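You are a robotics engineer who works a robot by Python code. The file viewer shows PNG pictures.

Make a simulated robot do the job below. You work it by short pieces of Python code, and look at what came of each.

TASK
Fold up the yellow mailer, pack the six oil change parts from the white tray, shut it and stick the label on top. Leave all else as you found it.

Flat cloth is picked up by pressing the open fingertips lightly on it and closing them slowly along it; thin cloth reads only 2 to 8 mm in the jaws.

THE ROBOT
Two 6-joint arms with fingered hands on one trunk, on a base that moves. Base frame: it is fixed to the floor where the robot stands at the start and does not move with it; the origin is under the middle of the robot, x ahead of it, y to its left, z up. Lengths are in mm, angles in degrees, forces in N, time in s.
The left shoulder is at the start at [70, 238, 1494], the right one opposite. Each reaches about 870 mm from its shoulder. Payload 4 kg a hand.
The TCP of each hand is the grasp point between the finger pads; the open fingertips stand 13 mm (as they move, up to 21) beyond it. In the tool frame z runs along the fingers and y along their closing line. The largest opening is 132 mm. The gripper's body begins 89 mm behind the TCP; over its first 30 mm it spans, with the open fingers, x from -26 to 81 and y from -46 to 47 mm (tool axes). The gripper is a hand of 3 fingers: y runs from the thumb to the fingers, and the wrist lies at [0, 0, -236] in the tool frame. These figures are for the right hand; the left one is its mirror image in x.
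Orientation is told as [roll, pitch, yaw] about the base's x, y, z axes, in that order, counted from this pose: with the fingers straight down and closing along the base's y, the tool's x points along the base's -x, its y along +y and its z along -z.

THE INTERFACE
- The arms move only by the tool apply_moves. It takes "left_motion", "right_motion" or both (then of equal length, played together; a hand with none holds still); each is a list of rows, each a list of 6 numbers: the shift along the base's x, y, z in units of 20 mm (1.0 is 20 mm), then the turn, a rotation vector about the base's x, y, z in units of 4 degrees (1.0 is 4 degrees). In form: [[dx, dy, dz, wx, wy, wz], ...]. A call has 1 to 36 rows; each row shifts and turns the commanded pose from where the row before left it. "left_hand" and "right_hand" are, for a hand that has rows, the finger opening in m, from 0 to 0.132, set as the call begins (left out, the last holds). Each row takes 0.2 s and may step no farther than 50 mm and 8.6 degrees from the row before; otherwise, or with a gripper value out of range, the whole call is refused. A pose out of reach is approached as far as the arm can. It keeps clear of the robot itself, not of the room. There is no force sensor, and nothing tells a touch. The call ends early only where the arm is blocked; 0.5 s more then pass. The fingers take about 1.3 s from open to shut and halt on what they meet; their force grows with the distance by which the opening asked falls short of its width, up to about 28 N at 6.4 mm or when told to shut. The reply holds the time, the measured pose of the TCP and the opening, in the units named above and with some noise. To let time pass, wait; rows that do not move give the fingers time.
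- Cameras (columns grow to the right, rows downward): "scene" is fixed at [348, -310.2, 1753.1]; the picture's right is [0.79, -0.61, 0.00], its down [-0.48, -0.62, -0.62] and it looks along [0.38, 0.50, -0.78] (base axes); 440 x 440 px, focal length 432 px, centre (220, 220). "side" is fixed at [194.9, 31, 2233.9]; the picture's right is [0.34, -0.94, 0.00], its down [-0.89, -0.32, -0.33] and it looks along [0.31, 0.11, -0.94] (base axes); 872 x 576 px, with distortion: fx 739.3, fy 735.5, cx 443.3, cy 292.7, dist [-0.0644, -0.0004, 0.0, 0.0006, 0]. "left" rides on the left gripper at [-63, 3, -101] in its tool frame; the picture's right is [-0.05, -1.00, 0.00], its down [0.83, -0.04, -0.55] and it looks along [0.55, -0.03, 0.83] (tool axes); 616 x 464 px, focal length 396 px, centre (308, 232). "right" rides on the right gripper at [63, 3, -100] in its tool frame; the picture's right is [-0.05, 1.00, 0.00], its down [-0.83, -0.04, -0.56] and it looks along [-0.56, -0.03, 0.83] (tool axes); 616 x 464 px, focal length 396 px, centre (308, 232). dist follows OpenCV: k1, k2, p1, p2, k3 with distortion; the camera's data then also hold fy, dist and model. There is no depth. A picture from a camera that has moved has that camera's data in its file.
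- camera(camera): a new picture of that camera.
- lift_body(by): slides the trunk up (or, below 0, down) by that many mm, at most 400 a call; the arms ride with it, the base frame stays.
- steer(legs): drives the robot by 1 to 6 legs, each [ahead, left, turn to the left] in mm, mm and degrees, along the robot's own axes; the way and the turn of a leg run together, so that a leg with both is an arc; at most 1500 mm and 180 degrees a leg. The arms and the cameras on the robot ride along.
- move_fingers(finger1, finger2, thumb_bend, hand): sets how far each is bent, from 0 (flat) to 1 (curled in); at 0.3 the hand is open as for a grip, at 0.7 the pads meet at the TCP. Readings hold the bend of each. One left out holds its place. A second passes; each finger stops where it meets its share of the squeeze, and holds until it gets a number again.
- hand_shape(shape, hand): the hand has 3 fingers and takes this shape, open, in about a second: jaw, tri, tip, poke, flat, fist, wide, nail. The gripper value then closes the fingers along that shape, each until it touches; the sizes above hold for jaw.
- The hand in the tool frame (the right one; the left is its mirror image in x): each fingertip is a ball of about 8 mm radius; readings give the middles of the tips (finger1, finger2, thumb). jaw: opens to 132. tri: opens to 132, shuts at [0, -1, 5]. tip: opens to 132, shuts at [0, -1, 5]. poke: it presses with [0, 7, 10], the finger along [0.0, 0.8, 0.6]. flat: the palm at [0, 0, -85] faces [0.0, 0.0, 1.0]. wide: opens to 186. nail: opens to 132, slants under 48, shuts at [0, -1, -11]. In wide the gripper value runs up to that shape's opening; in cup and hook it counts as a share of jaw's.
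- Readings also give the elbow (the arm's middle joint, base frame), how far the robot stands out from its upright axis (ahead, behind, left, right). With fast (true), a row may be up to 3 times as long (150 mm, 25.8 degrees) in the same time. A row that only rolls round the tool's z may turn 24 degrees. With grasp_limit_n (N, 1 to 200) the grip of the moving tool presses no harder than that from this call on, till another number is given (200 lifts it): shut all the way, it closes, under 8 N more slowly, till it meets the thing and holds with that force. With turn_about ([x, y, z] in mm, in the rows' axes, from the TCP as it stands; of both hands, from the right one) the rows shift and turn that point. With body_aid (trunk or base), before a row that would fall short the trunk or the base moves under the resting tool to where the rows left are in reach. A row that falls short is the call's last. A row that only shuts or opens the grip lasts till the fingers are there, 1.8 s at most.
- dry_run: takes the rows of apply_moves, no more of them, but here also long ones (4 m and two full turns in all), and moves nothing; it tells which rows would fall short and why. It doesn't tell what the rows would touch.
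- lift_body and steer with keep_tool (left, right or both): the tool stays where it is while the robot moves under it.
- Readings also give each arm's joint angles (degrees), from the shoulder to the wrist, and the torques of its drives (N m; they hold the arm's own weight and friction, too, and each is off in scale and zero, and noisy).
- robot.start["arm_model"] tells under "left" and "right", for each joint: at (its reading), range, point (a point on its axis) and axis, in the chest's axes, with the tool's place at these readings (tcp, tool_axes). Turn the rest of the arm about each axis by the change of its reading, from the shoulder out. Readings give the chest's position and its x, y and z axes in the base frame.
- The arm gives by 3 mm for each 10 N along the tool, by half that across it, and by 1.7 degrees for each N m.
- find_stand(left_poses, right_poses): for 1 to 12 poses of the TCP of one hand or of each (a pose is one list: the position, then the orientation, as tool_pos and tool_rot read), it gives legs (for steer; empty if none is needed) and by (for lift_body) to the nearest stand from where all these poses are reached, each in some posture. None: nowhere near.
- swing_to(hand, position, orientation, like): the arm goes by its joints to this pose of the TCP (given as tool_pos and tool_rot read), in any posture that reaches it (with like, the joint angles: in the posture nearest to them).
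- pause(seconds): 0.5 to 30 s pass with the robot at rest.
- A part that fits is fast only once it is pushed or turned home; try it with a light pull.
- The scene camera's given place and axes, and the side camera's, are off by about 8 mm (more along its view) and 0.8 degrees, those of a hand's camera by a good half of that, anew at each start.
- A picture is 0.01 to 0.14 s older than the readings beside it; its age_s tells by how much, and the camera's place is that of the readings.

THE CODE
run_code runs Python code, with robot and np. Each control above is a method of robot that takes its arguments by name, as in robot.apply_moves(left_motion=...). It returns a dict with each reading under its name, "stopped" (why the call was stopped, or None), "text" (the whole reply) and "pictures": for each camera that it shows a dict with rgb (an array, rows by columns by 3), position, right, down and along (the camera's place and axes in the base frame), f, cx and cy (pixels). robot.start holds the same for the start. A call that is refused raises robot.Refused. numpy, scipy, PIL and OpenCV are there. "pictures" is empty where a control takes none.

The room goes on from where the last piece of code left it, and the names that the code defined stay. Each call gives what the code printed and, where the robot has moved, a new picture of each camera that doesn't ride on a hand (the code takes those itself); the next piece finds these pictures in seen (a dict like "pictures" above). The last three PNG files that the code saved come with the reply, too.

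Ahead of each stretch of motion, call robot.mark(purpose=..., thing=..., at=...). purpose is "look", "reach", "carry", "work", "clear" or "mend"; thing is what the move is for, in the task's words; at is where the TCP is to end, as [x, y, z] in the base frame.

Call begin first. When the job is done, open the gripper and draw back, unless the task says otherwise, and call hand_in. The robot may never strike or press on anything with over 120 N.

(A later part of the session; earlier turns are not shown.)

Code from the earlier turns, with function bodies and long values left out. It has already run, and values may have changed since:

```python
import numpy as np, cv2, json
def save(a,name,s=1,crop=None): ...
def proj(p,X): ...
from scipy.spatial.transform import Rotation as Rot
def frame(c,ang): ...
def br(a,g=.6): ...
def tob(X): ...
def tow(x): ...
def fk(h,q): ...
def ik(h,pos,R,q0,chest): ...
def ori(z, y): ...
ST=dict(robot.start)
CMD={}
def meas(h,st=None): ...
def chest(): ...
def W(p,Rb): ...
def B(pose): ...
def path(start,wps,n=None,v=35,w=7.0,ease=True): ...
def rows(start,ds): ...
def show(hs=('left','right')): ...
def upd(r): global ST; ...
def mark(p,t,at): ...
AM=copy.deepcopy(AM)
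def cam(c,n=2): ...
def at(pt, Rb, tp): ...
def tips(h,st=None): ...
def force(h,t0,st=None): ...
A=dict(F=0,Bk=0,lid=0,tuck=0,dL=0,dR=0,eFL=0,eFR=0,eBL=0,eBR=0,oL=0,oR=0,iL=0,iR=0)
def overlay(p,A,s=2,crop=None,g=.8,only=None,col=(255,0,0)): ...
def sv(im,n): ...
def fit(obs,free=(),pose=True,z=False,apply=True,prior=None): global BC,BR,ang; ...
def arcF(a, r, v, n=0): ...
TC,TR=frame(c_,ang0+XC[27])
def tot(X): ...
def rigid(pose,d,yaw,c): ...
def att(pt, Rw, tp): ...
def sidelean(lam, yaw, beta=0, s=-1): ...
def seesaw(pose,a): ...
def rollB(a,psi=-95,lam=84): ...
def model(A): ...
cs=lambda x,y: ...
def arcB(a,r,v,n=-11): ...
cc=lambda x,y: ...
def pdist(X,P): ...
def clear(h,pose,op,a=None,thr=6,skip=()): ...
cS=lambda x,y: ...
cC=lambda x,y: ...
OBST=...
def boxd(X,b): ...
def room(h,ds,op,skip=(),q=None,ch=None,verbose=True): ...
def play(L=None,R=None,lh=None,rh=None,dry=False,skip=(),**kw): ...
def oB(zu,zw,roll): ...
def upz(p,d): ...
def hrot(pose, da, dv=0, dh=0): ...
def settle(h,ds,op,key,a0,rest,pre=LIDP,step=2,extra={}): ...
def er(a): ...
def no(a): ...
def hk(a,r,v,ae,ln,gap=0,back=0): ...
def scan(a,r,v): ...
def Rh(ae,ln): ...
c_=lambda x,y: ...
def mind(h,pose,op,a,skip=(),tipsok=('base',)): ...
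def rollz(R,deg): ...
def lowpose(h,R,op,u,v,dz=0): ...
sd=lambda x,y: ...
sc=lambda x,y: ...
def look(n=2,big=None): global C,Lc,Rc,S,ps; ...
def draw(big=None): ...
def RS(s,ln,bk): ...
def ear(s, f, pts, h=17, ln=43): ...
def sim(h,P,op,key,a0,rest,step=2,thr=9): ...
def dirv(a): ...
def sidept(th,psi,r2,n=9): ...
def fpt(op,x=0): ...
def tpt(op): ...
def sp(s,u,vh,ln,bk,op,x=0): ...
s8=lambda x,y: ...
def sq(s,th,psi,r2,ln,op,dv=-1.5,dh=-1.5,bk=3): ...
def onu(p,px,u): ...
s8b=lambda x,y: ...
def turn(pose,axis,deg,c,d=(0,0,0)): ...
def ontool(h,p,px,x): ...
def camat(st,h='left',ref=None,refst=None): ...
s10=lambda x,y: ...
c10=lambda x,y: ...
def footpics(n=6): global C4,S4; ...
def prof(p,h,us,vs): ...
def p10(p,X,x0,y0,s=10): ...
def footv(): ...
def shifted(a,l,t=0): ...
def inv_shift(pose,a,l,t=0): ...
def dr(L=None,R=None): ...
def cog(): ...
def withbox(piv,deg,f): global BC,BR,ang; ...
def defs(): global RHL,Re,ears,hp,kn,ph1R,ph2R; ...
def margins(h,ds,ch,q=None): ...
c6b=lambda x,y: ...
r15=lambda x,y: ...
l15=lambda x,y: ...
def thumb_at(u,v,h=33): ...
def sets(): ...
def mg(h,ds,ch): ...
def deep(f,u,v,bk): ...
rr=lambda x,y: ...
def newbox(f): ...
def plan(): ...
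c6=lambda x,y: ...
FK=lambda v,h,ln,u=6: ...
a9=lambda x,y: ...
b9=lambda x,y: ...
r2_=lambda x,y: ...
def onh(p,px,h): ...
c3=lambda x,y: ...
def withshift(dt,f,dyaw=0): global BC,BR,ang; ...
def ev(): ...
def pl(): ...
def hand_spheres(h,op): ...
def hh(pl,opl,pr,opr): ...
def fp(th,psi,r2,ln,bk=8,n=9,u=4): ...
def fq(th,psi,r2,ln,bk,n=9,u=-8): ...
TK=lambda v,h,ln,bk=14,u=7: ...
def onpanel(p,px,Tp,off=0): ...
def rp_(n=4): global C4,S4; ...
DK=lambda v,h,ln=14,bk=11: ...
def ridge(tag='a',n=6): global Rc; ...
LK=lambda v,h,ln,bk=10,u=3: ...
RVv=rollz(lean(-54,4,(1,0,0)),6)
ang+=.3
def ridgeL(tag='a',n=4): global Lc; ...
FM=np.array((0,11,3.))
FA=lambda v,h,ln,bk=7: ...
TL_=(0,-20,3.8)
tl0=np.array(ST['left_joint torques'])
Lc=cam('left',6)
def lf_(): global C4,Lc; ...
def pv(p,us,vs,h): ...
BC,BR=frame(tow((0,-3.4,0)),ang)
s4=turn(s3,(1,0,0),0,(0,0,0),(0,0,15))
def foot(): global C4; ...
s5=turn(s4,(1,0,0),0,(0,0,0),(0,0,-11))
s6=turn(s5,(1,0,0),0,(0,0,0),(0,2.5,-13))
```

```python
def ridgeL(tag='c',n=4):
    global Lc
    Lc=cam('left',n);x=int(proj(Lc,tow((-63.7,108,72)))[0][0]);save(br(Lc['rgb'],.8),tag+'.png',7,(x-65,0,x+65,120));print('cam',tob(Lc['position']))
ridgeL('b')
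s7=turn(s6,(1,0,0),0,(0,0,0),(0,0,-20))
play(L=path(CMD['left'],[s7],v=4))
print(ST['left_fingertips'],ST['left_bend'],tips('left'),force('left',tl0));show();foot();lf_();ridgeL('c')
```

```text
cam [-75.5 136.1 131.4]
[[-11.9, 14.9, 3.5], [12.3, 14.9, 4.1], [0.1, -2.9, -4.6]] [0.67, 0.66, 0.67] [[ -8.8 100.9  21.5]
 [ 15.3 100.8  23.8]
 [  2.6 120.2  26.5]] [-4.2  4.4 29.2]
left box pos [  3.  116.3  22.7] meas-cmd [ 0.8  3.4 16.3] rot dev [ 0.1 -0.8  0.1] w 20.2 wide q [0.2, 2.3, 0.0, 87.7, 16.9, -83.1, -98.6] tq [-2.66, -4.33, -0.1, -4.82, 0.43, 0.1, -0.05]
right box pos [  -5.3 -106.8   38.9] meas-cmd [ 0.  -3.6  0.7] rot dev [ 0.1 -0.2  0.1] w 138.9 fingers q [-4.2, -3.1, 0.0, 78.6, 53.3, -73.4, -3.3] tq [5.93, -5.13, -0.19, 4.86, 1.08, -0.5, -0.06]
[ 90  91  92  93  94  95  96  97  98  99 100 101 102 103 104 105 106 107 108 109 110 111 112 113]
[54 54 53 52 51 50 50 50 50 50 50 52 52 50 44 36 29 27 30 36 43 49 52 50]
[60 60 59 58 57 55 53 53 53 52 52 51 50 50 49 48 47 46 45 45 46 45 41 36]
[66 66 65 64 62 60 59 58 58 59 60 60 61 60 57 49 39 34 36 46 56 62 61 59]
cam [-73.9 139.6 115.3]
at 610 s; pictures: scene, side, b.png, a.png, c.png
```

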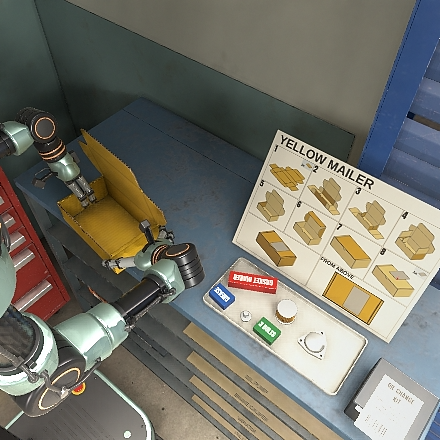

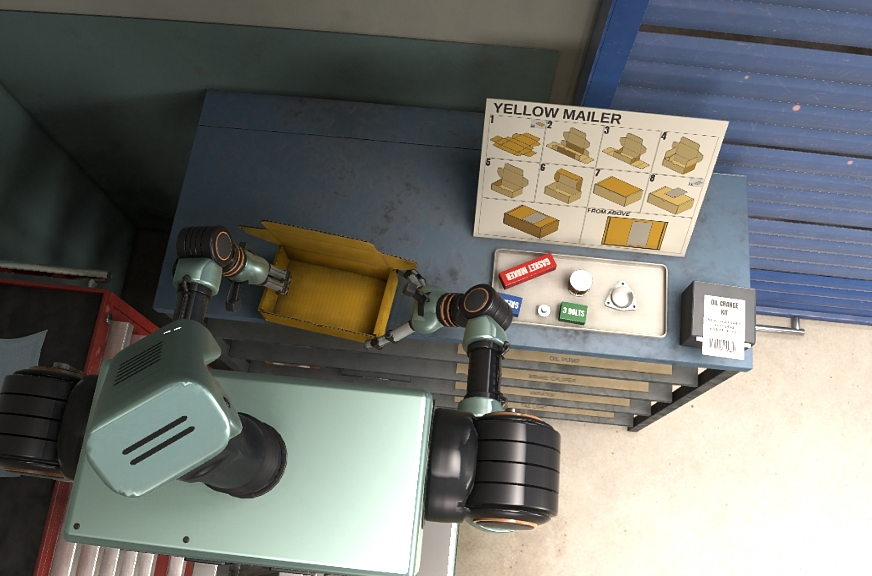

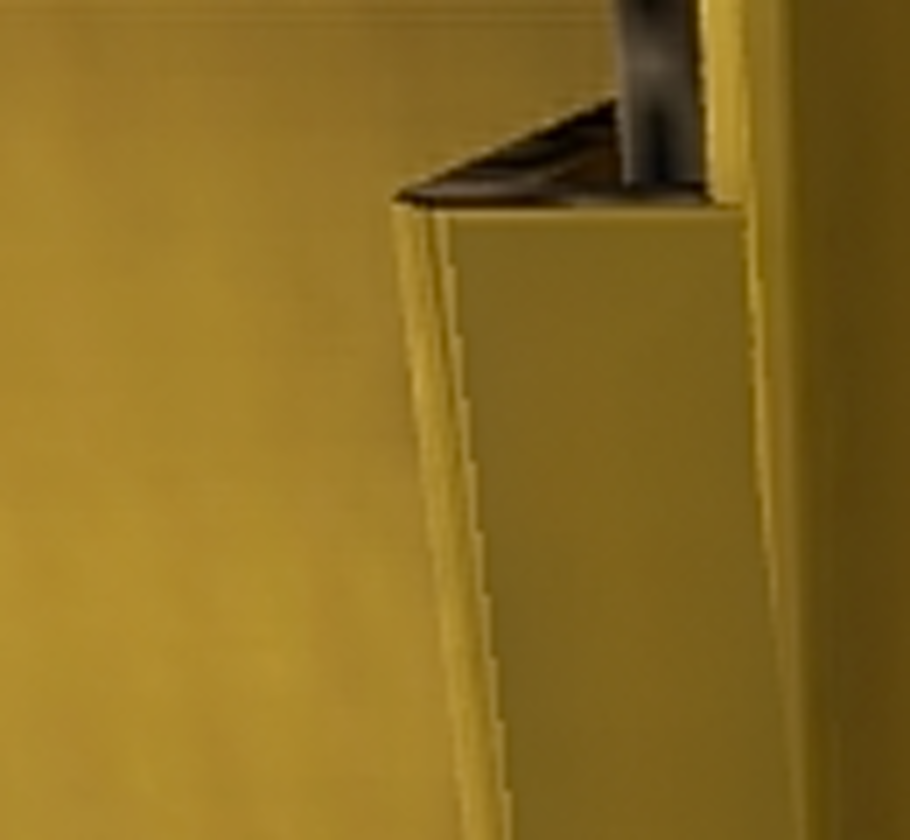

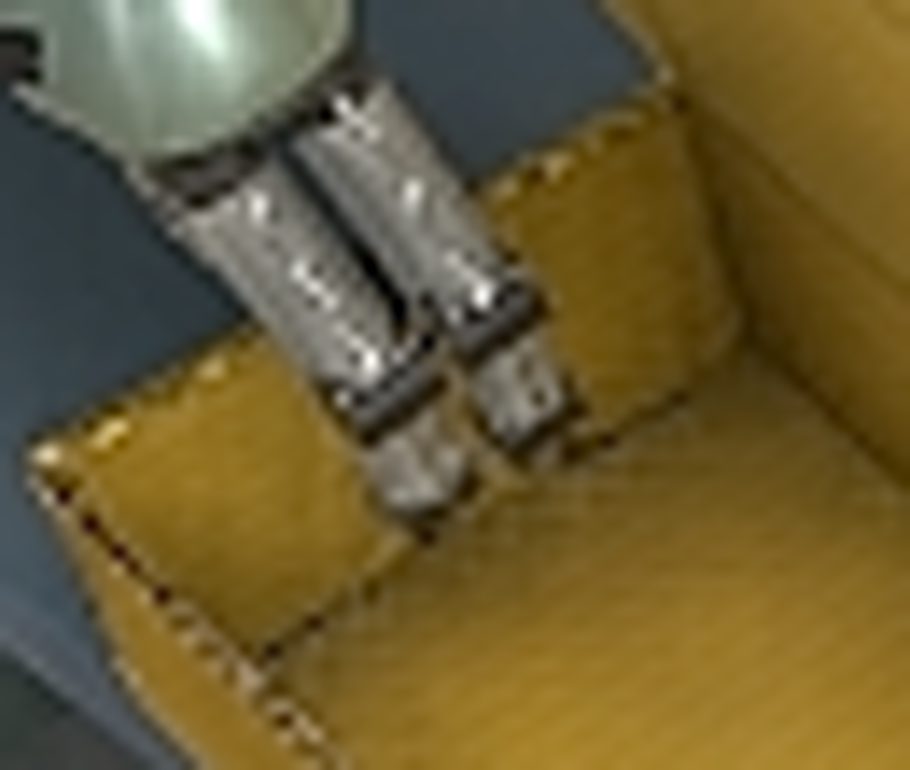

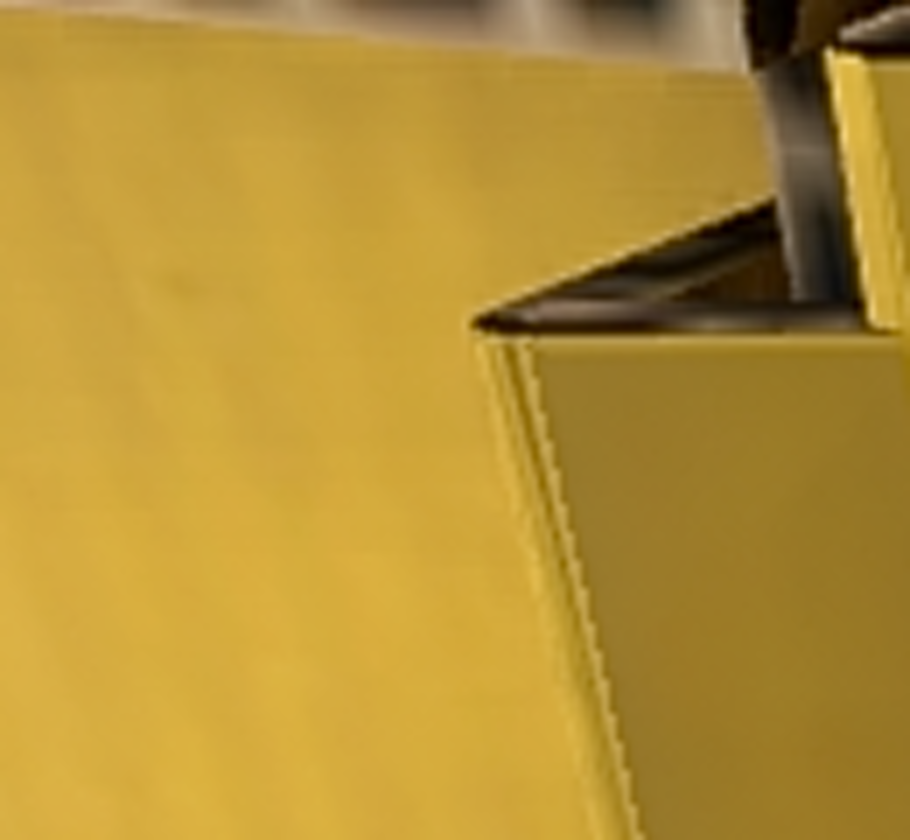

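```python
import time, inspect
look(3)
show()
print(tips('left'),tips('right'))
print(A)
print(TL_,FM)
```

```text
left box pos [  3.  116.3  22.7] meas-cmd [ 0.8  3.4 16.3] rot dev [ 0.1 -0.8  0.1] w 20.2 wide q [0.2, 2.3, 0.0, 87.7, 16.9, -83.1, -98.6] tq [-2.66, -4.33, -0.1, -4.82, 0.43, 0.1, -0.05]
right box pos [  -5.3 -106.8   38.9] meas-cmd [ 0.  -3.6  0.7] rot dev [ 0.1 -0.2  0.1] w 138.9 fingers q [-4.2, -3.1, 0.0, 78.6, 53.3, -73.4, -3.3] tq [5.93, -5.13, -0.19, 4.86, 1.08, -0.5, -0.06]
[[ -8.8 100.9  21.5]
 [ 15.3 100.8  23.8]
 [  2.6 120.2  26.5]] [[  75.5 -104.2   42.4]
 [  88.  -126.1   26.9]
 [ -79.5  -97.8   40.5]]
{'F': 91, 'Bk': 90.5, 'lid': 9, 'tuck': 0, 'dL': 0, 'dR': 0, 'eFL': 90, 'eFR': 90, 'eBL': 90, 'eBR': 90, 'oL': 91, 'oR': 90, 'iL': 160, 'iR': 180, 'pitch': 0, 'roll': 0, 'dz': 0}
(0, -20, 3.8) [ 0. 11.  3.]
at 610 s; pictures: a.png, b.png, c.png
```

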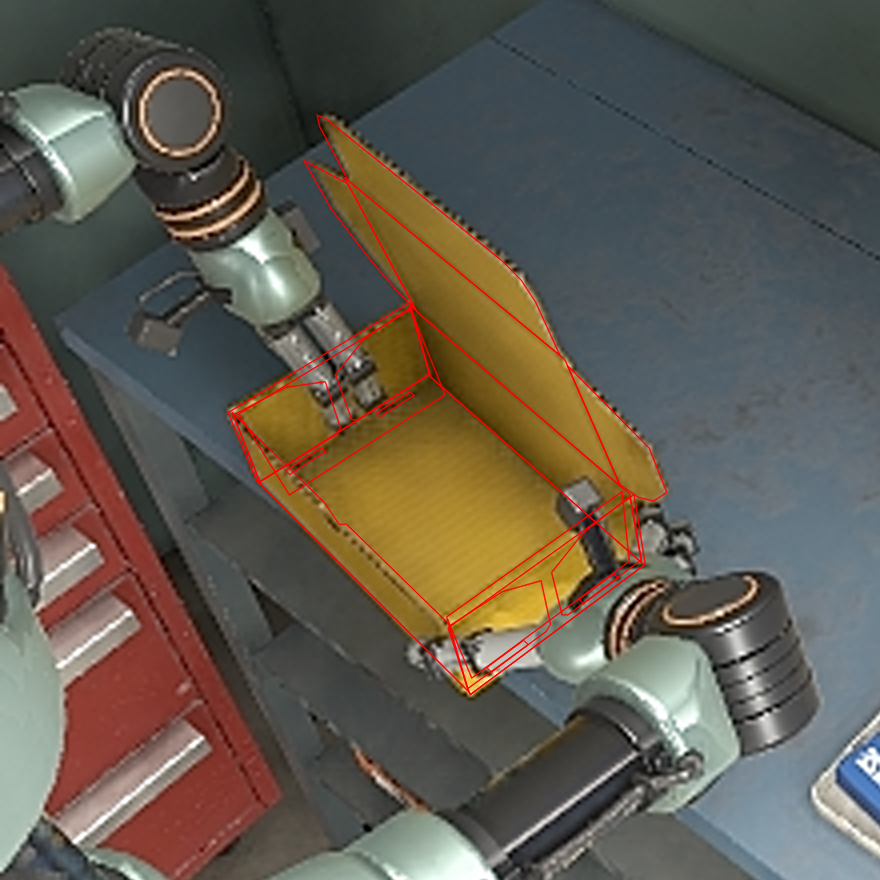

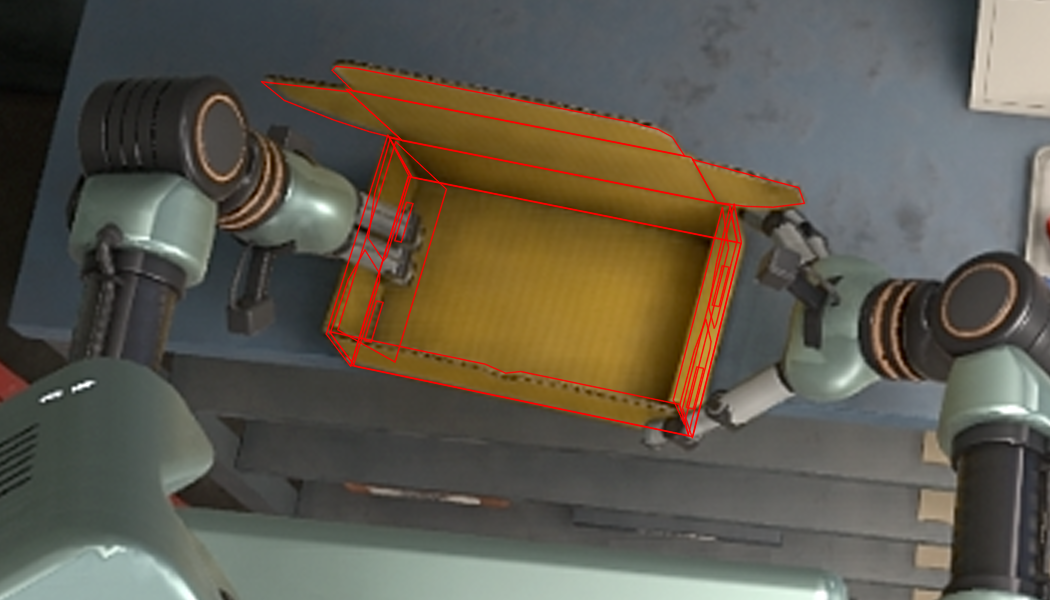

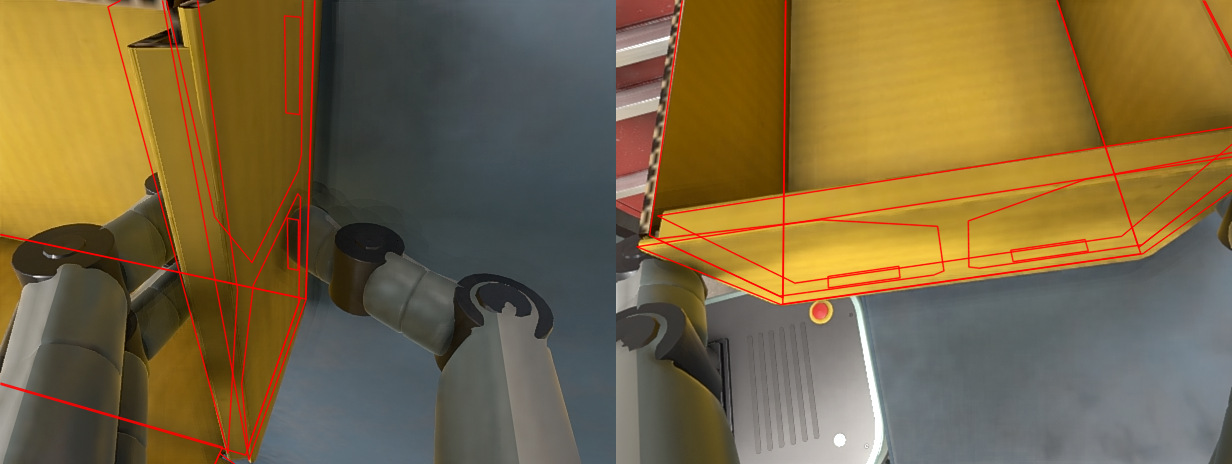

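```python
m=robot.start['arm_model']['right']
print(m)
print(tob(Lc['position']))
print({k:v for k,v in ST.items() if k not in('pictures','text')})
```

```text
{'at': [2.94, 0.0, 0.0, 85.83, 0.0, -88.75, -90.0], 'range': [[-66.0, 170.0], [-23.0, 147.0], [0.0, 0.0], [2.0, 144.0], [-164.0, 164.0], [-115.0, 115.0], [-172.0, 172.0]], 'point': [[67.8, -169.3, 0.4], [67.8, -239.1, 0.3], [72.9, -239.0, -95.7], [114.6, -238.8, -318.2], [214.9, -238.8, -350.1], [429.4, -238.8, -354.4], [429.5, -238.7, -409.4]], 'axis': [[0.0, -1.0, -0.0009], [-0.9986, 0.0, -0.0528], [0.0, 0.0, 0.0], [0.0, -1.0, -0.0009], [0.9998, 0.0, -0.0199], [0.0, -1.0, -0.0008], [0.0019, 0.0008, -1.0]], 'slides': [False, False, False, False, False, False, False], 'tcp': [429.9, -238.6, -590.7], 'tool_axes': [[-1.0, 0.0, -0.0019], [0.0, 1.0, 0.0008], [0.0019, 0.0008, -1.0]]}
[-73.9 139.6 115.3]
{'stopped': None, 'time_s': 610.1, 'left_tool_pos': [531.2, 497.6, 905.3], 'left_tool_rot': [13.8, 6.8, -172.2], 'left_width': 20.2, 'left_shape': 'wide', 'left_bend': [0.67, 0.66, 0.67], 'left_fingertips': [[-11.9, 14.9, 3.5], [12.3, 14.9, 4.1], [0.1, -2.9, -4.6]], 'left_joint angles': [0.2, 2.3, 0.0, 87.7, 16.9, -83.1, -98.6], 'left_joint torques': [-2.66, -4.33, -0.1, -4.82, 0.43, 0.1, -0.05], 'left_elbow': [192.8, 472.1, 1174.5], 'right_tool_pos': [552.8, 275.4, 921.5], 'right_tool_rot': [-5.7, 54.0, -91.6], 'right_width': 138.9, 'right_shape': 'fingers', 'right_bend': [0.25, 0.11, 0.23], 'right_fingertips': [[12.0, 80.0, 2.7], [-12.1, 95.1, -5.6], [-0.5, -74.7, 4.1]], 'right_joint angles': [-4.2, -3.1, 0.0, 78.6, 53.3, -73.4, -3.3], 'right_joint torques': [5.93, -5.13, -0.19, 4.86, 1.08, -0.5, -0.06], 'right_elbow': [285.6, 9.6, 1174.9], 'trunk travel left (down, up)': [-940.0, 0.0], 'robot x, y, heading': [156.5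, 204.1, 14.3], 'stands out': [502.0, 270.0, 299.0, 296.0], 'chest position': [154.8, 201.8, 1495.2], 'chest axes': [[0.9691, 0.2466, 0.0018], [-0.2466, 0.9691, 0.0001], [-0.0018, -0.0005, 1.0]], 'arm_model': {'left': {'at': [-34.94, 77.49, 0.0, 129.4, 57.99, -70.73, 131.0], 'range': [[-66.0, 170.0], [-23.0, 147.0], [0.0, 0.0], [2.0, 144.0], [-164.0, 164.0], [-115.0, 115.0], [-172.0, 172.0]], 'point': [[67.8, 166.5, 0.7], [67.8, 236.3, 0.8], [55.9, 330.1, -16.2], [52.7, 549.3, -73.0], [137.3, 509.3, -121.2], [290.2, 376.4, -191.8], [290.3, 376.5, -246.8]], 'axis': [[0.0, -1.0, -0.0009], [0.8206, 0.0005, -0.5715], [0.0, 0.0, 0.0], [-0.5579, -0.2158, -0.8013], [-0.7126, 0.6194, 0.3294], [-0.6564, -0.7544, -0.0013], [-0.0015, -0.0005, 1.0]], 'slides': [False, False, False, False, False, False, False], 'tcp': [290.5, 376.6, -428.2], 'tool_axes': [[-1.0, 0.0004, -0.0015], [0.0004, 1.0, 0.0005], [0.0015, 0.0005, -1.0]]}, 'right': {'at': [2.94, 0.0, 0.0, 85.83, 0.0, -88.75, -90.0], 'range': [[-66.0, 170.0], [-23.0, 147.0], [0.0, 0.0], [2.0, 144.0], [-164.0, 164.0], [-115.0, 115.0], [-172.0, 172.0]], 'point': [[67.8, -169.3, 0.4], [67.8, -239.1, 0.3], [72.9, -239.0, -95.7], [114.6, -238.8, -318.2], [214.9, -238.8, -350.1], [429.4, -238.8, -354.4], [429.5, -238.7, -409.4]], 'axis': [[0.0, -1.0, -0.0009], [-0.9986, 0.0, -0.0528], [0.0, 0.0, 0.0], [0.0, -1.0, -0.0009], [0.9998, 0.0, -0.0199], [0.0, -1.0, -0.0008], [0.0019, 0.0008, -1.0]], 'slides': [False, False, False, False, False, False, False], 'tcp': [429.9, -238.6, -590.7], 'tool_axes': [[-1.0, 0.0, -0.0019], [0.0, 1.0, 0.0008], [0.0019, 0.0008, -1.0]]}}, "left joints allow a turn about the tool's z of": [70.0, -270.0], "right joints allow a turn about the tool's z of": [180.0, -160.0], 'left hand out of reach, approached as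 far as the arm can': "row 3 (row 3: the arm would meet the robot's body; short by 15.0 mm and 2.0 degrees)", 'stopped in row 2 (left hand)': 'the arm was blocked; the commanded pose is now the measured one'}
at 610 s; pictures: none, as the robot has not moved
```

```python
def rpy(R):
    R0=np.diag([-1.,1,-1]);return list(Rot.from_matrix(R@R0.T).as_euler('xyz',degrees=True))
print(rpy(meas('left')[1]),ST['left_tool_rot'])
P6=lambda d:[float(x) for x in list(d[0])+rpy(d[1])]
def RP(ln,phi,roll):
    l,f=np.radians(ln),np.radians(phi);d=np.array([np.sin(l)*np.sin(f),np.sin(l)*np.cos(f),-np.cos(l)])
    R=ori(d,(0,0,-1)) # fingers below, thumb on top
    return rollz(R,roll)
for lnL in (14,24):
  Lp=turn(meas('left'),(1,0,0),-(lnL-14),(3,110,22))
  print('left wrist',tob(Lp[0]+Lp[1]@[0,0,-236]))
  for ln in (50,60,70):
    for roll in (0,90,180,-90):
        Rp=at((-45,107,75),RP(ln,10,roll),(0,7,10))
        r=robot.find_stand(left_poses=[P6(Lp)],right_poses=[P6(Rp)])
        print(lnL,ln,roll,tob(Rp[0]+Rp[1]@[0,0,-236]).round(),{k:v for k,v in r.items() if k in('legs','by')} if r else r)
```

```text
[np.float64(13.799999999999994), np.float64(6.80000000000001), np.float64(-172.2)] [13.8, 6.8, -172.2]
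left wrist [-24.3 172.5 250.3]
14 50 0 [-77. -74. 238.] {'legs': None, 'by': None}
14 50 90 [-71. -80. 233.] {'legs': None, 'by': None}
14 50 180 [-79. -83. 228.] {'legs': None, 'by': None}
14 50 -90 [-85. -77. 233.] {'legs': None, 'by': None}
14 60 0 [-81. -99. 204.] {'legs': None, 'by': None}
14 60 90 [ -75. -104.  198.] {'legs': None, 'by': None}
14 60 180 [ -83. -106.  192.] {'legs': None, 'by': None}
14 60 -90 [ -89. -102.  198.] {'legs': None, 'by': None}
14 70 0 [ -85. -118.  166.] {'legs': None, 'by': None}
14 70 90 [ -78. -122.  159.] {'legs': None, 'by': None}
14 70 180 [ -86. -123.  153.] {'legs': None, 'by': None}
14 70 -90 [ -92. -119.  159.] {'legs': None, 'by': None}
left wrist [-24.3 211.2 236. ]
24 50 0 [-77. -74. 238.] {'legs': None, 'by': None}
24 50 90 [-71. -80. 233.] {'legs': None, 'by': None}
24 50 180 [-79. -83. 228.] {'legs': None, 'by': None}
24 50 -90 [-85. -77. 233.] {'legs': None, 'by': None}
24 60 0 [-81. -99. 204.] {'legs': None, 'by': None}
24 60 90 [ -75. -104.  198.] {'legs': None, 'by': None}
24 60 180 [ -83. -106.  192.] {'legs': None, 'by': None}
24 60 -90 [ -89. -102.  198.] {'legs': None, 'by': None}
24 70 0 [ -85. -118.  166.] {'legs': None, 'by': None}
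24 70 90 [ -78. -122.  159.] {'legs': [[-150.0, 150.0, 0.0]], 'by': -200.0}
24 70 180 [ -86. -123.  153.] {'legs': [[-150.0, 150.0, 0.0]], 'by': -200.0}
24 70 -90 [ -92. -119.  159.] {'legs': None, 'by': None}
at 610 s; pictures: scene, side
```

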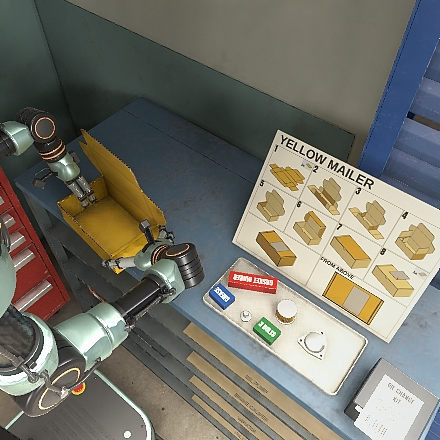

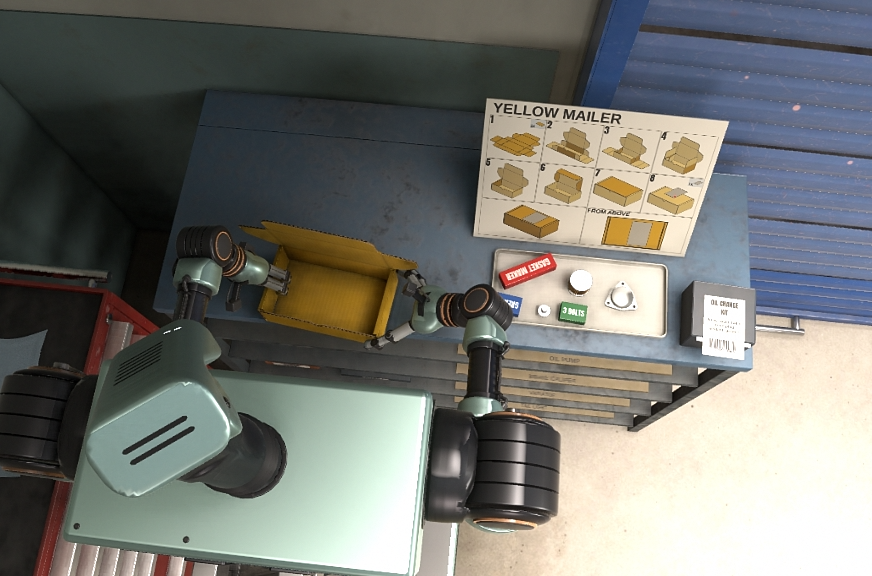

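```python
print(AM['right']['range'])
cp,cR=chest()
def pq(h,q):
    p,R,_=fk(h,np.array(q,float));return cp+cR@p,cR@R
q0=np.array(ST['right_joint angles'])
for j1,j4 in((20,70),(40,50),(60,50),(80,50)):
    qs=[q0*(1-t)+np.array([j1,0,0,j4,53,-73,-3])*t for t in np.linspace(0,1,9)[1:]]+[np.array([j1,j2,0,j4,53,-73,-3]) for j2 in np.arange(-2,-23,-2)]
    ds=[pq('right',q) for q in qs]
    t=robot.dry_run(right_motion=rows(CMD['right'],ds))['text'];print(j1,j4,t[:420].split('left fingertips')[0])
```

```text
[[-66.0, 170.0], [-9.3, 147.0], [0.0, 0.0], [2.0, 144.0], [-164.0, 164.0], [-115.0, 115.0], [-172.0, 172.0]]
20 70 right hand would fall short: row 14, 15, 16, 17, 18, 19 (row 14: the arm would meet the robot's body; short by 24.0 mm and 2.0 degrees; the last pose is in reach with the trunk moved by -550.0 mm; with body_aid the robot looks for a place from which the rows are in reach)
right fingertips at the last pose, as now bent (base frame): [[730.0, 502.0, 1169.0], [748.0, 490.0, 1151.0], [581.0, 485.0, 1133.0]]
40 50 right hand would fall short: row 16, 17, 18, 19 (row 16: the arm would meet the robot's body; short by 6.0 mm and 0.0 degrees; the last pose is in reach with the trunk moved by -400.0 mm; with body_aid the robot looks for a place from which the rows are in reach)
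right fingertips at the last pose, as now bent (base frame): [[770.0, 557.0, 1222.0], [791.0, 546.0, 1205.0], [626.0, 521.0, 1181.0]]
60 50 right hand would fall short: row 19 (row 19: the arm would meet the robot's body; short by 20.0 mm and 2.0 degrees; the last pose is in reach with the trunk moved by -100.0 mm; with body_aid the robot looks for a place from which the rows are in reach)
right fingertips at the last pose, as now bent (base frame): [[825.0, 571.0, 1449.0], [850.0, 561.0, 1439.0], [703.0, 541.0, 1359.0]]
80 50 every row is in reach
right fingertips at the last pose, as now bent (base frame): [[802.0, 564.0, 1681.0], [829.0, 555.0, 1679.0], [716.0, 544.0, 1554.0]]
at 610 s; pictures: scene, side
```

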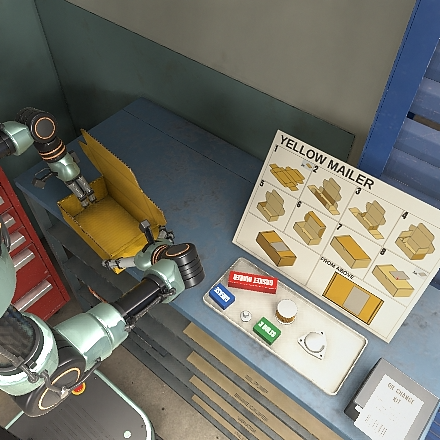

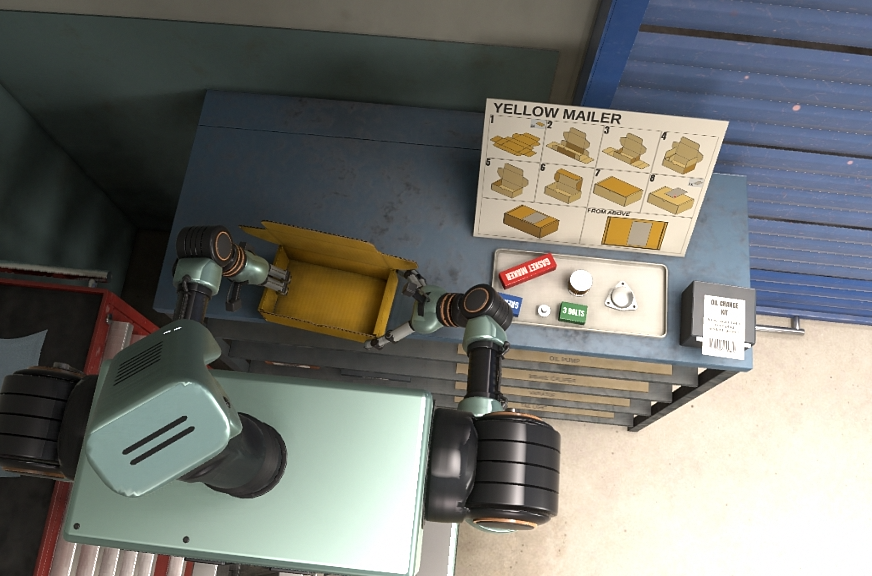

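```python
import re
LIM={}
for j1 in (0,10,20,30,40,50,60):
  for j4 in (50,80):
    j2s=np.arange(-7,-23,-1.)
    qs=[q0*(1-t)+np.array([j1,-6,0,j4,30,-73,-3])*t for t in np.linspace(0,1,9)[1:]]+[np.array([j1,j2,0,j4,30,-73,-3]) for j2 in j2s]
    t=robot.dry_run(right_motion=rows(CMD['right'],[pq('right',q) for q in qs]))['text']
    m=re.search(r'short: row (\d+)',t);k=int(m.group(1))-9 if m else len(j2s)
    LIM[j1,j4]=j2s[k-1] if k>0 else None
print(LIM)
```

```text
{(0, 50): np.float64(-10.0), (0, 80): np.float64(-10.0), (10, 50): np.float64(-10.0), (10, 80): np.float64(-10.0), (20, 50): np.float64(-10.0), (20, 80): np.float64(-10.0), (30, 50): np.float64(-12.0), (30, 80): np.float64(-13.0), (40, 50): np.float64(-15.0), (40, 80): np.float64(-16.0), (50, 50): np.float64(-18.0), (50, 80): np.float64(-19.0), (60, 50): np.float64(-20.0), (60, 80): np.float64(-20.0)}
at 610 s; pictures: scene, side
```

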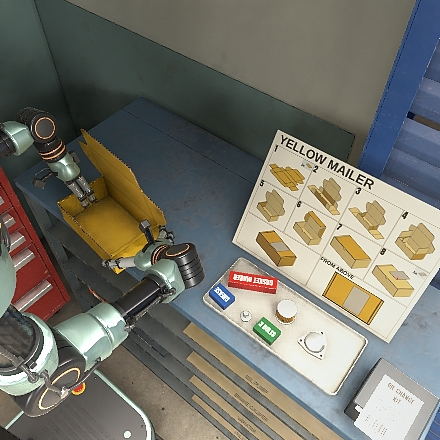

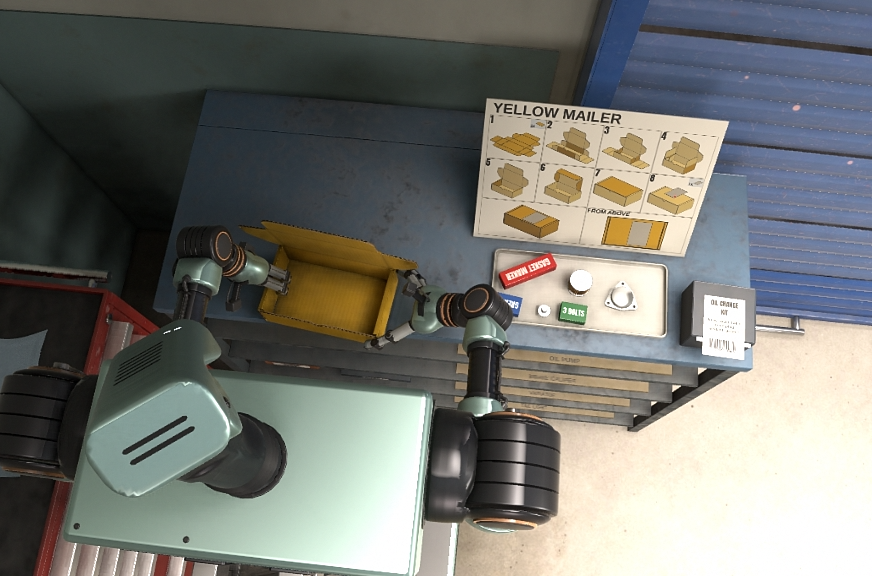

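```python
for h in('left','right'):AM[h]['range'][1][0]=-23.
j2min=lambda j1:np.interp(j1,[20,30,40,50,60,80],[-9.8,-12,-15,-18,-20,-22.5])
_ik0=ik
def ik(h,pos,R,q0,chest):
    q,e,m=_ik0(h,pos,R,q0,chest);m2=q[1]-j2min(q[0])
    return q,max(e,-m2*6 if m2<0 else 0),min(m,m2)
def stand(a,l,t=0,dz=0):
    c=shifted(a,l,t);return c[0]+[0,0,dz],c[1]
def RPf(ln,phi,roll=0):
    l,f=np.radians(ln),np.radians(phi);d=np.array([np.sin(l)*np.sin(f),np.sin(l)*np.cos(f),-np.cos(l)])
    return rollz(ori(d,(0,0,1)),roll)  # fingers on top
Lp=meas('left')
qL0=np.array(ST['left_joint angles']);qR0=np.array(ST['right_joint angles'])
for name,Rb in(('fingers top',RPf(45,10)),('thumb top',RP(45,10,0))):
    Rp=at((-45,107,80),Rb,(0,7,3));print(name,'cam dir',Rb[:,0].round(2))
    for dz in(0,-100,-200,-280):
        best=[]
        for a in(0,-50,-100,-150,-200):
            for l in(60,100,140):
                ch=stand(a,l,0,dz)
                ql,el,ml=ik('left',*Lp,qL0,ch)
                qr,er,mr=max([ik('right',*Rp,s_,ch) for s_ in([30,0,0,70,45,-70,90],[30,0,0,70,45,-70,-90])],key=lambda x:x[2]-x[1])
                best.append((round(min(ml if el<1 else -el,mr if er<1 else -er),1),a,l,ql.round(),qr.round()))
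        best.sort(key=lambda x:-x[0]);print(dz,best[0],best[1][:3],best[2][:3])
```

```text
fingers top cam dir [-1.   0.2  0. ]
0 (np.float64(-20.8), -200, 100, array([ 50.,  -7.,   0.,  11.,  11., -52., -98.]), array([ 32., -16.,   0.,  38.,  33., -57., -82.])) (np.float64(-23.4), -200, 140) (np.float64(-27.8), -150, 140)
-100 (np.float64(-27.9), -200, 140, array([ 45., -12.,   0.,  38.,   5., -77., -90.]), array([ 25., -15.,   0.,  70.,  28., -78., -71.])) (np.float64(-51.8), -150, 140) (np.float64(-52.7), -200, 100)
-200 (np.float64(-41.7), -200, 140, array([ 44., -14.,   0.,  58.,   4., -95., -88.]), array([ 27., -18.,   0.,  83.,  25., -92., -62.])) (np.float64(-60.7), -200, 60) (np.float64(-68.1), -200, 100)
-280 (np.float64(-43.2), -200, 140, array([  48.,  -15.,    0.,   65.,    4., -106.,  -85.]), array([  33.,  -20.,    0.,   89.,   24., -102.,  -56.])) (np.float64(-49.4), -200, 60) (np.float64(-56.9), -200, 100)
thumb top cam dir [ 1.  -0.2 -0. ]
0 (np.float64(-15.5), -200, 60, array([  50.,   -4.,    0.,   11.,   14.,  -53., -102.]), array([  52.,  -19.,    0.,    2., -136.,   40.,  -91.])) (np.float64(-18.5), -200, 100) (np.float64(-23.4), -200, 140)
-100 (np.float64(-34.1), -200, 140, array([ 45., -12.,   0.,  38.,   5., -77., -90.]), array([ 25., -17.,   0.,  70.,  27., -79., 110.])) (np.float64(-42.3), -200, 60) (np.float64(-51.1), -200, 100)
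-200 (np.float64(-47.9), -200, 140, array([ 44., -14.,   0.,  58.,   4., -95., -88.]), array([ 29., -20.,   0.,  83.,  23., -93., 119.])) (np.float64(-56.5), -200, 60) (np.float64(-65.1), -200, 100)
-280 (np.float64(-44.9), -200, 60, array([  47.,   -5.,    0.,   69.,   11., -110.,  -89.]), array([ 42., -23.,   0.,  71.,  28., -95., 124.])) (np.float64(-48.2), -200, 140) (np.float64(-52.9), -200, 100)
at 610 s; pictures: none, as the robot has not moved
```

```python
from scipy.optimize import minimize
def score(x,Lp,Rp,sR):
    ch=stand(*x);ql,el,ml=ik('left',*Lp,qL0,ch);qr,er,mr=ik('right',*Rp,sR,ch)
    return min(ml if el<1 else -el/6,mr if er<1 else -er/6),ql,qr
for ln,phi in((45,10),(55,10),(55,0)):
    Rp=at((-45,107,80),RPf(ln,phi),(0,7,3));sR=[30,0,0,70,45,-70,-90]
    for dz in(0,-100,-200,-300):
        o=minimize(lambda x:-score((x[0]*100,x[1]*100,x[2]*10,dz),Lp,Rp,sR)[0],[-2,1.5,0],method='Nelder-Mead',options=dict(maxfev=70,initial_simplex=[[-2,1.5,0],[-2.6,1.5,0],[-2,2,0],[-2,1.5,1]]))
        x=(o.x[0]*100,o.x[1]*100,o.x[2]*10,dz);s,ql,qr=score(x,Lp,Rp,sR);print(ln,phi,np.round(x),round(s,1),ql.round(),qr.round())
```

```text
45 10 [-154.  247.   -6.    0.] 2.1 [ 48. -15.   0.  11.   3. -51. -82.] [ 21.  -8.   0.  58.  38. -73. -87.]
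45 10 [-213.  273.   -8. -100.] 4.8 [ 59. -15.   0.  11.   5. -61. -79.] [ 33.  -8.   0.  58.  37. -82. -80.]
45 10 [-245.  364.  -21. -200.] 8.8 [ 55. -10.   0.  39.   5. -83. -69.] [ 68. -12.   0.  12.  41. -78. -91.]
45 10 [-274.  238.   -6. -300.] 8.2 [ 79. -14.   0.  11.   9. -80. -79.] [ 51. -10.   0.  63.  36. -97. -62.]
55 10 [-178.  260.  -13.    0.] 7.7 [ 49. -10.   0.  11.   7. -51. -81.] [  45.   -9.    0.   11.   58.  -61. -113.]
55 10 [-230.  297.  -16. -100.] 8.7 [ 52. -10.   0.  25.   6. -68. -76.] [  56.   -9.    0.   11.   54.  -68. -103.]
55 10 [-265.  321.  -16. -200.] 10.7 [ 66. -10.   0.  17.   7. -73. -74.] [ 62.  -9.   0.  18.  52. -78. -93.]
55 10 [-284.  235.   -8. -300.] 8.7 [ 79. -11.   0.  11.  10. -80. -80.] [ 52. -10.   0.  56.  46. -89. -67.]
55 0 [-174.  183.   -5.    0.] 7.5 [ 49. -10.   0.  11.   8. -52. -89.] [  45.   -9.    0.   11.   57.  -63. -113.]
55 0 [-236.  184.   -6. -100.] 8.7 [ 58.  -9.   0.  15.   9. -65. -87.] [  56.  -10.    0.   11.   53.  -68. -103.]
55 0 [-267.  226.   -9. -200.] 10.3 [ 62. -10.   0.  25.   8. -79. -81.] [ 60. -10.   0.  21.  51. -80. -93.]
55 0 [-289.  243.  -10. -300.] 11.9 [ 77. -10.   0.  15.  10. -82. -79.] [ 71.  -9.   0.  20.  52. -86. -86.]
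at 610 s; pictures: none, as the robot has not moved
```

```python
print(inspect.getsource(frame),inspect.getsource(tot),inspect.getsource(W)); print(tot(BC),ang,np.degrees(np.arctan2(TR[1,0],TR[0,0])), OBST)
angT=np.degrees(np.arctan2(TR[1,0],TR[0,0]))
Lb=B(meas('left'))
def tgt(ut,vt,dy,ln,phi):
    d=np.array([ut,vt])-tot(BC)[:2]
    return withshift(d,lambda:(W(*Lb),at((-45,107,80),RPf(ln,phi),(0,7,3))),dy)
def score2(x,Lp,Rp,sR):
    s,ql,qr=score(x,Lp,Rp,sR);return min(s,(ql[3]-25)/2,(qr[3]-25)/2),ql,qr
for ln,phi in((45,10),(52,8)):
    Lp2,Rp2=tgt(-80,-180,angT-ang,ln,phi)
    for dz in(-100,-200,-280):
      for t in(0,-6):
        o=minimize(lambda x:-score2((x[0]*100,x[1]*100,t,dz),Lp2,Rp2,sR)[0],[-1.8,.2],method='Nelder-Mead',options=dict(maxfev=45,initial_simplex=[[-1.8,.2],[-2.2,.2],[-1.8,.6]]))
        x=(o.x[0]*100,o.x[1]*100,t,dz);s,ql,qr=score2(x,Lp2,Rp2,sR);print(ln,phi,np.round(x),round(s,1),ql.round(),qr.round(),tot(stand(*x)[0]).round())
```

```text
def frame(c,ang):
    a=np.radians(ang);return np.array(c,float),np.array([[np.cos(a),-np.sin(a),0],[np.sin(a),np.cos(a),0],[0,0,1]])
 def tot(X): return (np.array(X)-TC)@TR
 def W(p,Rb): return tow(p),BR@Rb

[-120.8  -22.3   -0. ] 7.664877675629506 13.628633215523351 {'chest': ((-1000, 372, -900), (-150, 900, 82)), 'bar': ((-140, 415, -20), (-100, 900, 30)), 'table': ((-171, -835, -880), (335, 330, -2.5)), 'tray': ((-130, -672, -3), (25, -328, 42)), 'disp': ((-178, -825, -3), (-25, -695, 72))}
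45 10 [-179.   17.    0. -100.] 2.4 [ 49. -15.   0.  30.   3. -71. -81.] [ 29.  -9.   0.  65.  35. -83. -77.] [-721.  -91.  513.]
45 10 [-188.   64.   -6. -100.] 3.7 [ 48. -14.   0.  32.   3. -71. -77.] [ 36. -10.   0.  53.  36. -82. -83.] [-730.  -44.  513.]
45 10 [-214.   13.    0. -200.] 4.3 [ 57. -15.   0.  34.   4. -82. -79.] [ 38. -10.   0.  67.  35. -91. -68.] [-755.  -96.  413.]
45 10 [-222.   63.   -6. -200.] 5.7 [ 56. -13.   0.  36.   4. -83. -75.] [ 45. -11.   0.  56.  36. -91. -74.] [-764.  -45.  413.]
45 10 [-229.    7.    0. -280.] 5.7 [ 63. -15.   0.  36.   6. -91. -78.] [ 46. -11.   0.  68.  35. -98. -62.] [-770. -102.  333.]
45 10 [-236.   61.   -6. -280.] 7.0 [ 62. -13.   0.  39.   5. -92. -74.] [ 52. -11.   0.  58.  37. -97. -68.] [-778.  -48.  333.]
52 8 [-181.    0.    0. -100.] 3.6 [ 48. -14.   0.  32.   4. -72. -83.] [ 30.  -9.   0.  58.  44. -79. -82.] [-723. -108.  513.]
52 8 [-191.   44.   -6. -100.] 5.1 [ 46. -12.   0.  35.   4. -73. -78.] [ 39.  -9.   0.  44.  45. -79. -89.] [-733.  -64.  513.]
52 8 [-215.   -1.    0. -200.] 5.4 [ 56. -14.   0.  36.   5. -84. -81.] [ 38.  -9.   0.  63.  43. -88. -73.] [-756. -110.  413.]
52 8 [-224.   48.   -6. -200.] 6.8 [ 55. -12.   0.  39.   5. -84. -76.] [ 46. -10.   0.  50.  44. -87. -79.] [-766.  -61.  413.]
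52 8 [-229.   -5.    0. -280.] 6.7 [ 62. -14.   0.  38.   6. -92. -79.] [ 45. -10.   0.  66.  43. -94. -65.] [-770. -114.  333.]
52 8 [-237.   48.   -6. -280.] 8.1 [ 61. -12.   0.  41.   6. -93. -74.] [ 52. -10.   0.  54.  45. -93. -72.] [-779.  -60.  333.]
at 610 s; pictures: none, as the robot has not moved
```

```python
TB=(0,-18,4)
def PR(u,v,h,ln=40,phi=5):return at((u,v,h),RP(ln,phi,0),TB)
def virt(d,x):  # pose as seen from the present stand if the robot stood at x
    c0,R0=chest();c1,R1=stand(*x);Q=R0@R1.T;return Q@(d[0]-c1)+c0,Q@d[1]
dbox=np.array([-80,-180])-tot(BC)[:2];dy=angT-ang
Lp2,Rp2=withshift(dbox,lambda:(W(*Lb),PR(-48,107,80)),dy)
sR=[30,0,0,70,45,-70,100]
for dz in(-100,-200):
  for t in(0,-6):
    o=minimize(lambda x:-score2((x[0]*100,x[1]*100,t,dz),Lp2,Rp2,sR)[0],[-1.8,.2],method='Nelder-Mead',options=dict(maxfev=45,initial_simplex=[[-1.8,.2],[-2.2,.2],[-1.8,.6]]))
    x=(o.x[0]*100,o.x[1]*100,t,dz);s,ql,qr=score2(x,Lp2,Rp2,sR);print(np.round(x),round(s,1),ql.round(),qr.round(),tot(stand(*x)[0]).round())
x=(-220,60,-6,-200)
Lv=virt(Lp2,x)
Rs=[virt(withshift(dbox,lambda:PR(*p),dy),x) for p in((-48,0,170),(-48,80,120),(-48,107,100),(-48,107,80),(-48,107,60),(-42,107,80),(-36,107,80),(-30,107,80),(-24,107,80))]
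def interp(a,b,n):return path(a,[b],n,v=1e4,w=1e3,ease=False)
Rv=interp(CMD['right'],Rs[0],8)+Rs[1:];Lw=interp(CMD['left'],Lv,8)+[Lv]*8
print(robot.dry_run(left_motion=rows(CMD['left'],Lw),right_motion=rows(CMD['right'],Rv))['text'])
print([hh(Lv,12,r,18) for r in Rs])
```

```text
[-180.   13.    0. -100.] 2.7 [ 49. -15.   0.  30.   3. -71. -81.] [ 32. -10.   0.  61.  31. -86. 100.] [-721.  -95.  513.]
[-189.   58.   -6. -100.] 4.1 [ 47. -13.   0.  33.   3. -72. -77.] [ 40. -11.   0.  48.  32. -85.  94.] [-731.  -49.  513.]
[-214.    8.    0. -200.] 4.7 [ 57. -15.   0.  35.   4. -83. -80.] [ 42. -11.   0.  63.  31. -95. 108.] [-756. -101.  413.]
[-222.   57.   -6. -200.] 6.2 [ 55. -13.   0.  37.   4. -83. -75.] [ 49. -11.   0.  50.  32. -93. 102.] [-764.  -51.  413.]
every row is in reach
left fingertips at the last pose, as now bent (base frame): [[797.0, 397.0, 1104.0], [820.0, 405.0, 1106.0], [802.0, 420.0, 1109.0]]
right fingertips at the last pose, as now bent (base frame): [[815.0, 328.0, 1101.0], [796.0, 307.0, 1098.0], [773.0, 441.0, 1198.0]]
[(96, 'palm', 'Ttip'), (15, 'A0', 'Ttip'), (6, 'A1', 'Atip'), (6, 'A0', 'T1'), (7, 'A0', 'T1'), (1, 'A0', 'T1'), (-5, 'A0', 'T1'), (-10, 'A0', 'T1'), (-16, 'A0', 'T1')]
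at 610 s; pictures: scene, side
```

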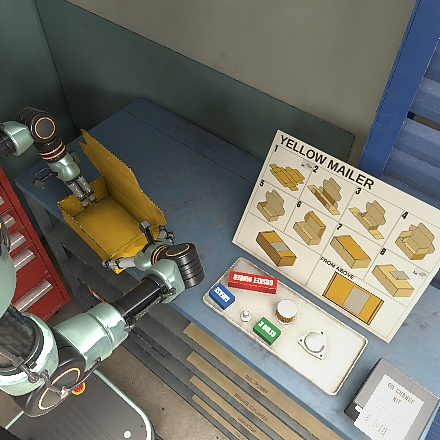

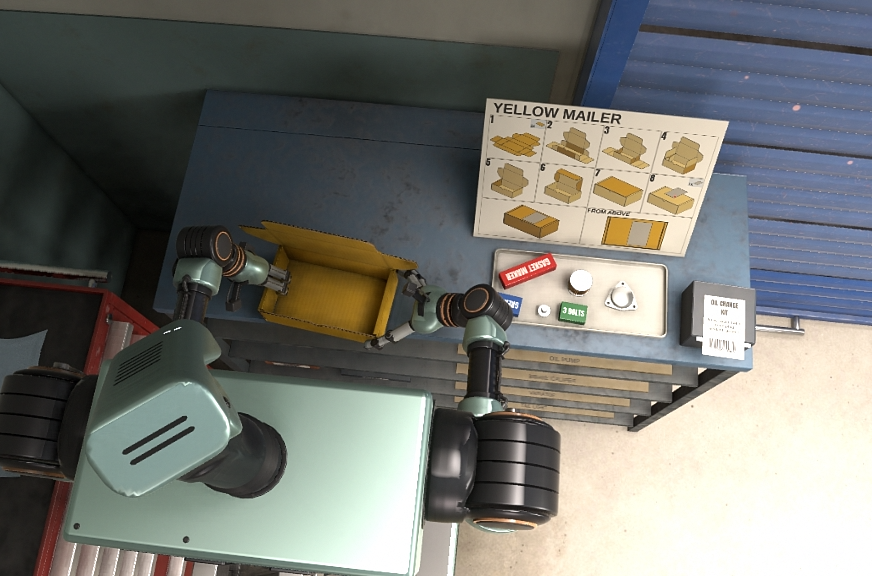

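```python
mark('clear','mailer, right end',tow((-15,-215,130)))
Lup=upz(CMD['left'],14.5)
Lup=(Lup[0]+BR@[0.5,2.5,0],Lup[1])
Rr=[CMD['right']]*3+path(CMD['right'],[(*W((1,-140,43),RVv),20),(*W((1,-185,56),RVv),30),W((-15,-215,130),RVv)])
Ll=path(CMD['left'],[Lup],n=3)
for d in Rr[3::2]:print(B(d)[0].round(),clear('right',d,178))
play(L=Ll,R=Rr,rh=178)
show();look(3)
```

```text
[  -4. -113.   39.] []
[   1. -155.   47.] []
[  -5. -196.   84.] []
[ -15. -215.  130.] []
left box pos [  1.5 114.9  25.2] meas-cmd [-1.2 -0.5  4.3] rot dev [ 0.1 -0.1  0.2] w 16.6 wide q [-0.3, 2.1, 0.0, 89.1, 16.5, -84.4, -98.1] tq [3.8, -0.23, -0.12, 4.02, 0.03, -0.51, 0.0]
right box pos [ -16.  -215.4  130.9] meas-cmd [-1.  -0.4  0.9] rot dev [-0.   0.   0.2] w 178.5 wide q [-12.9, 17.4, 0.0, 102.0, 70.5, -78.8, 10.7] tq [4.63, 3.12, -0.18, 5.29, 0.62, 0.14, -0.07]
at 613 s; pictures: scene, side, a.png, b.png, c.png
```

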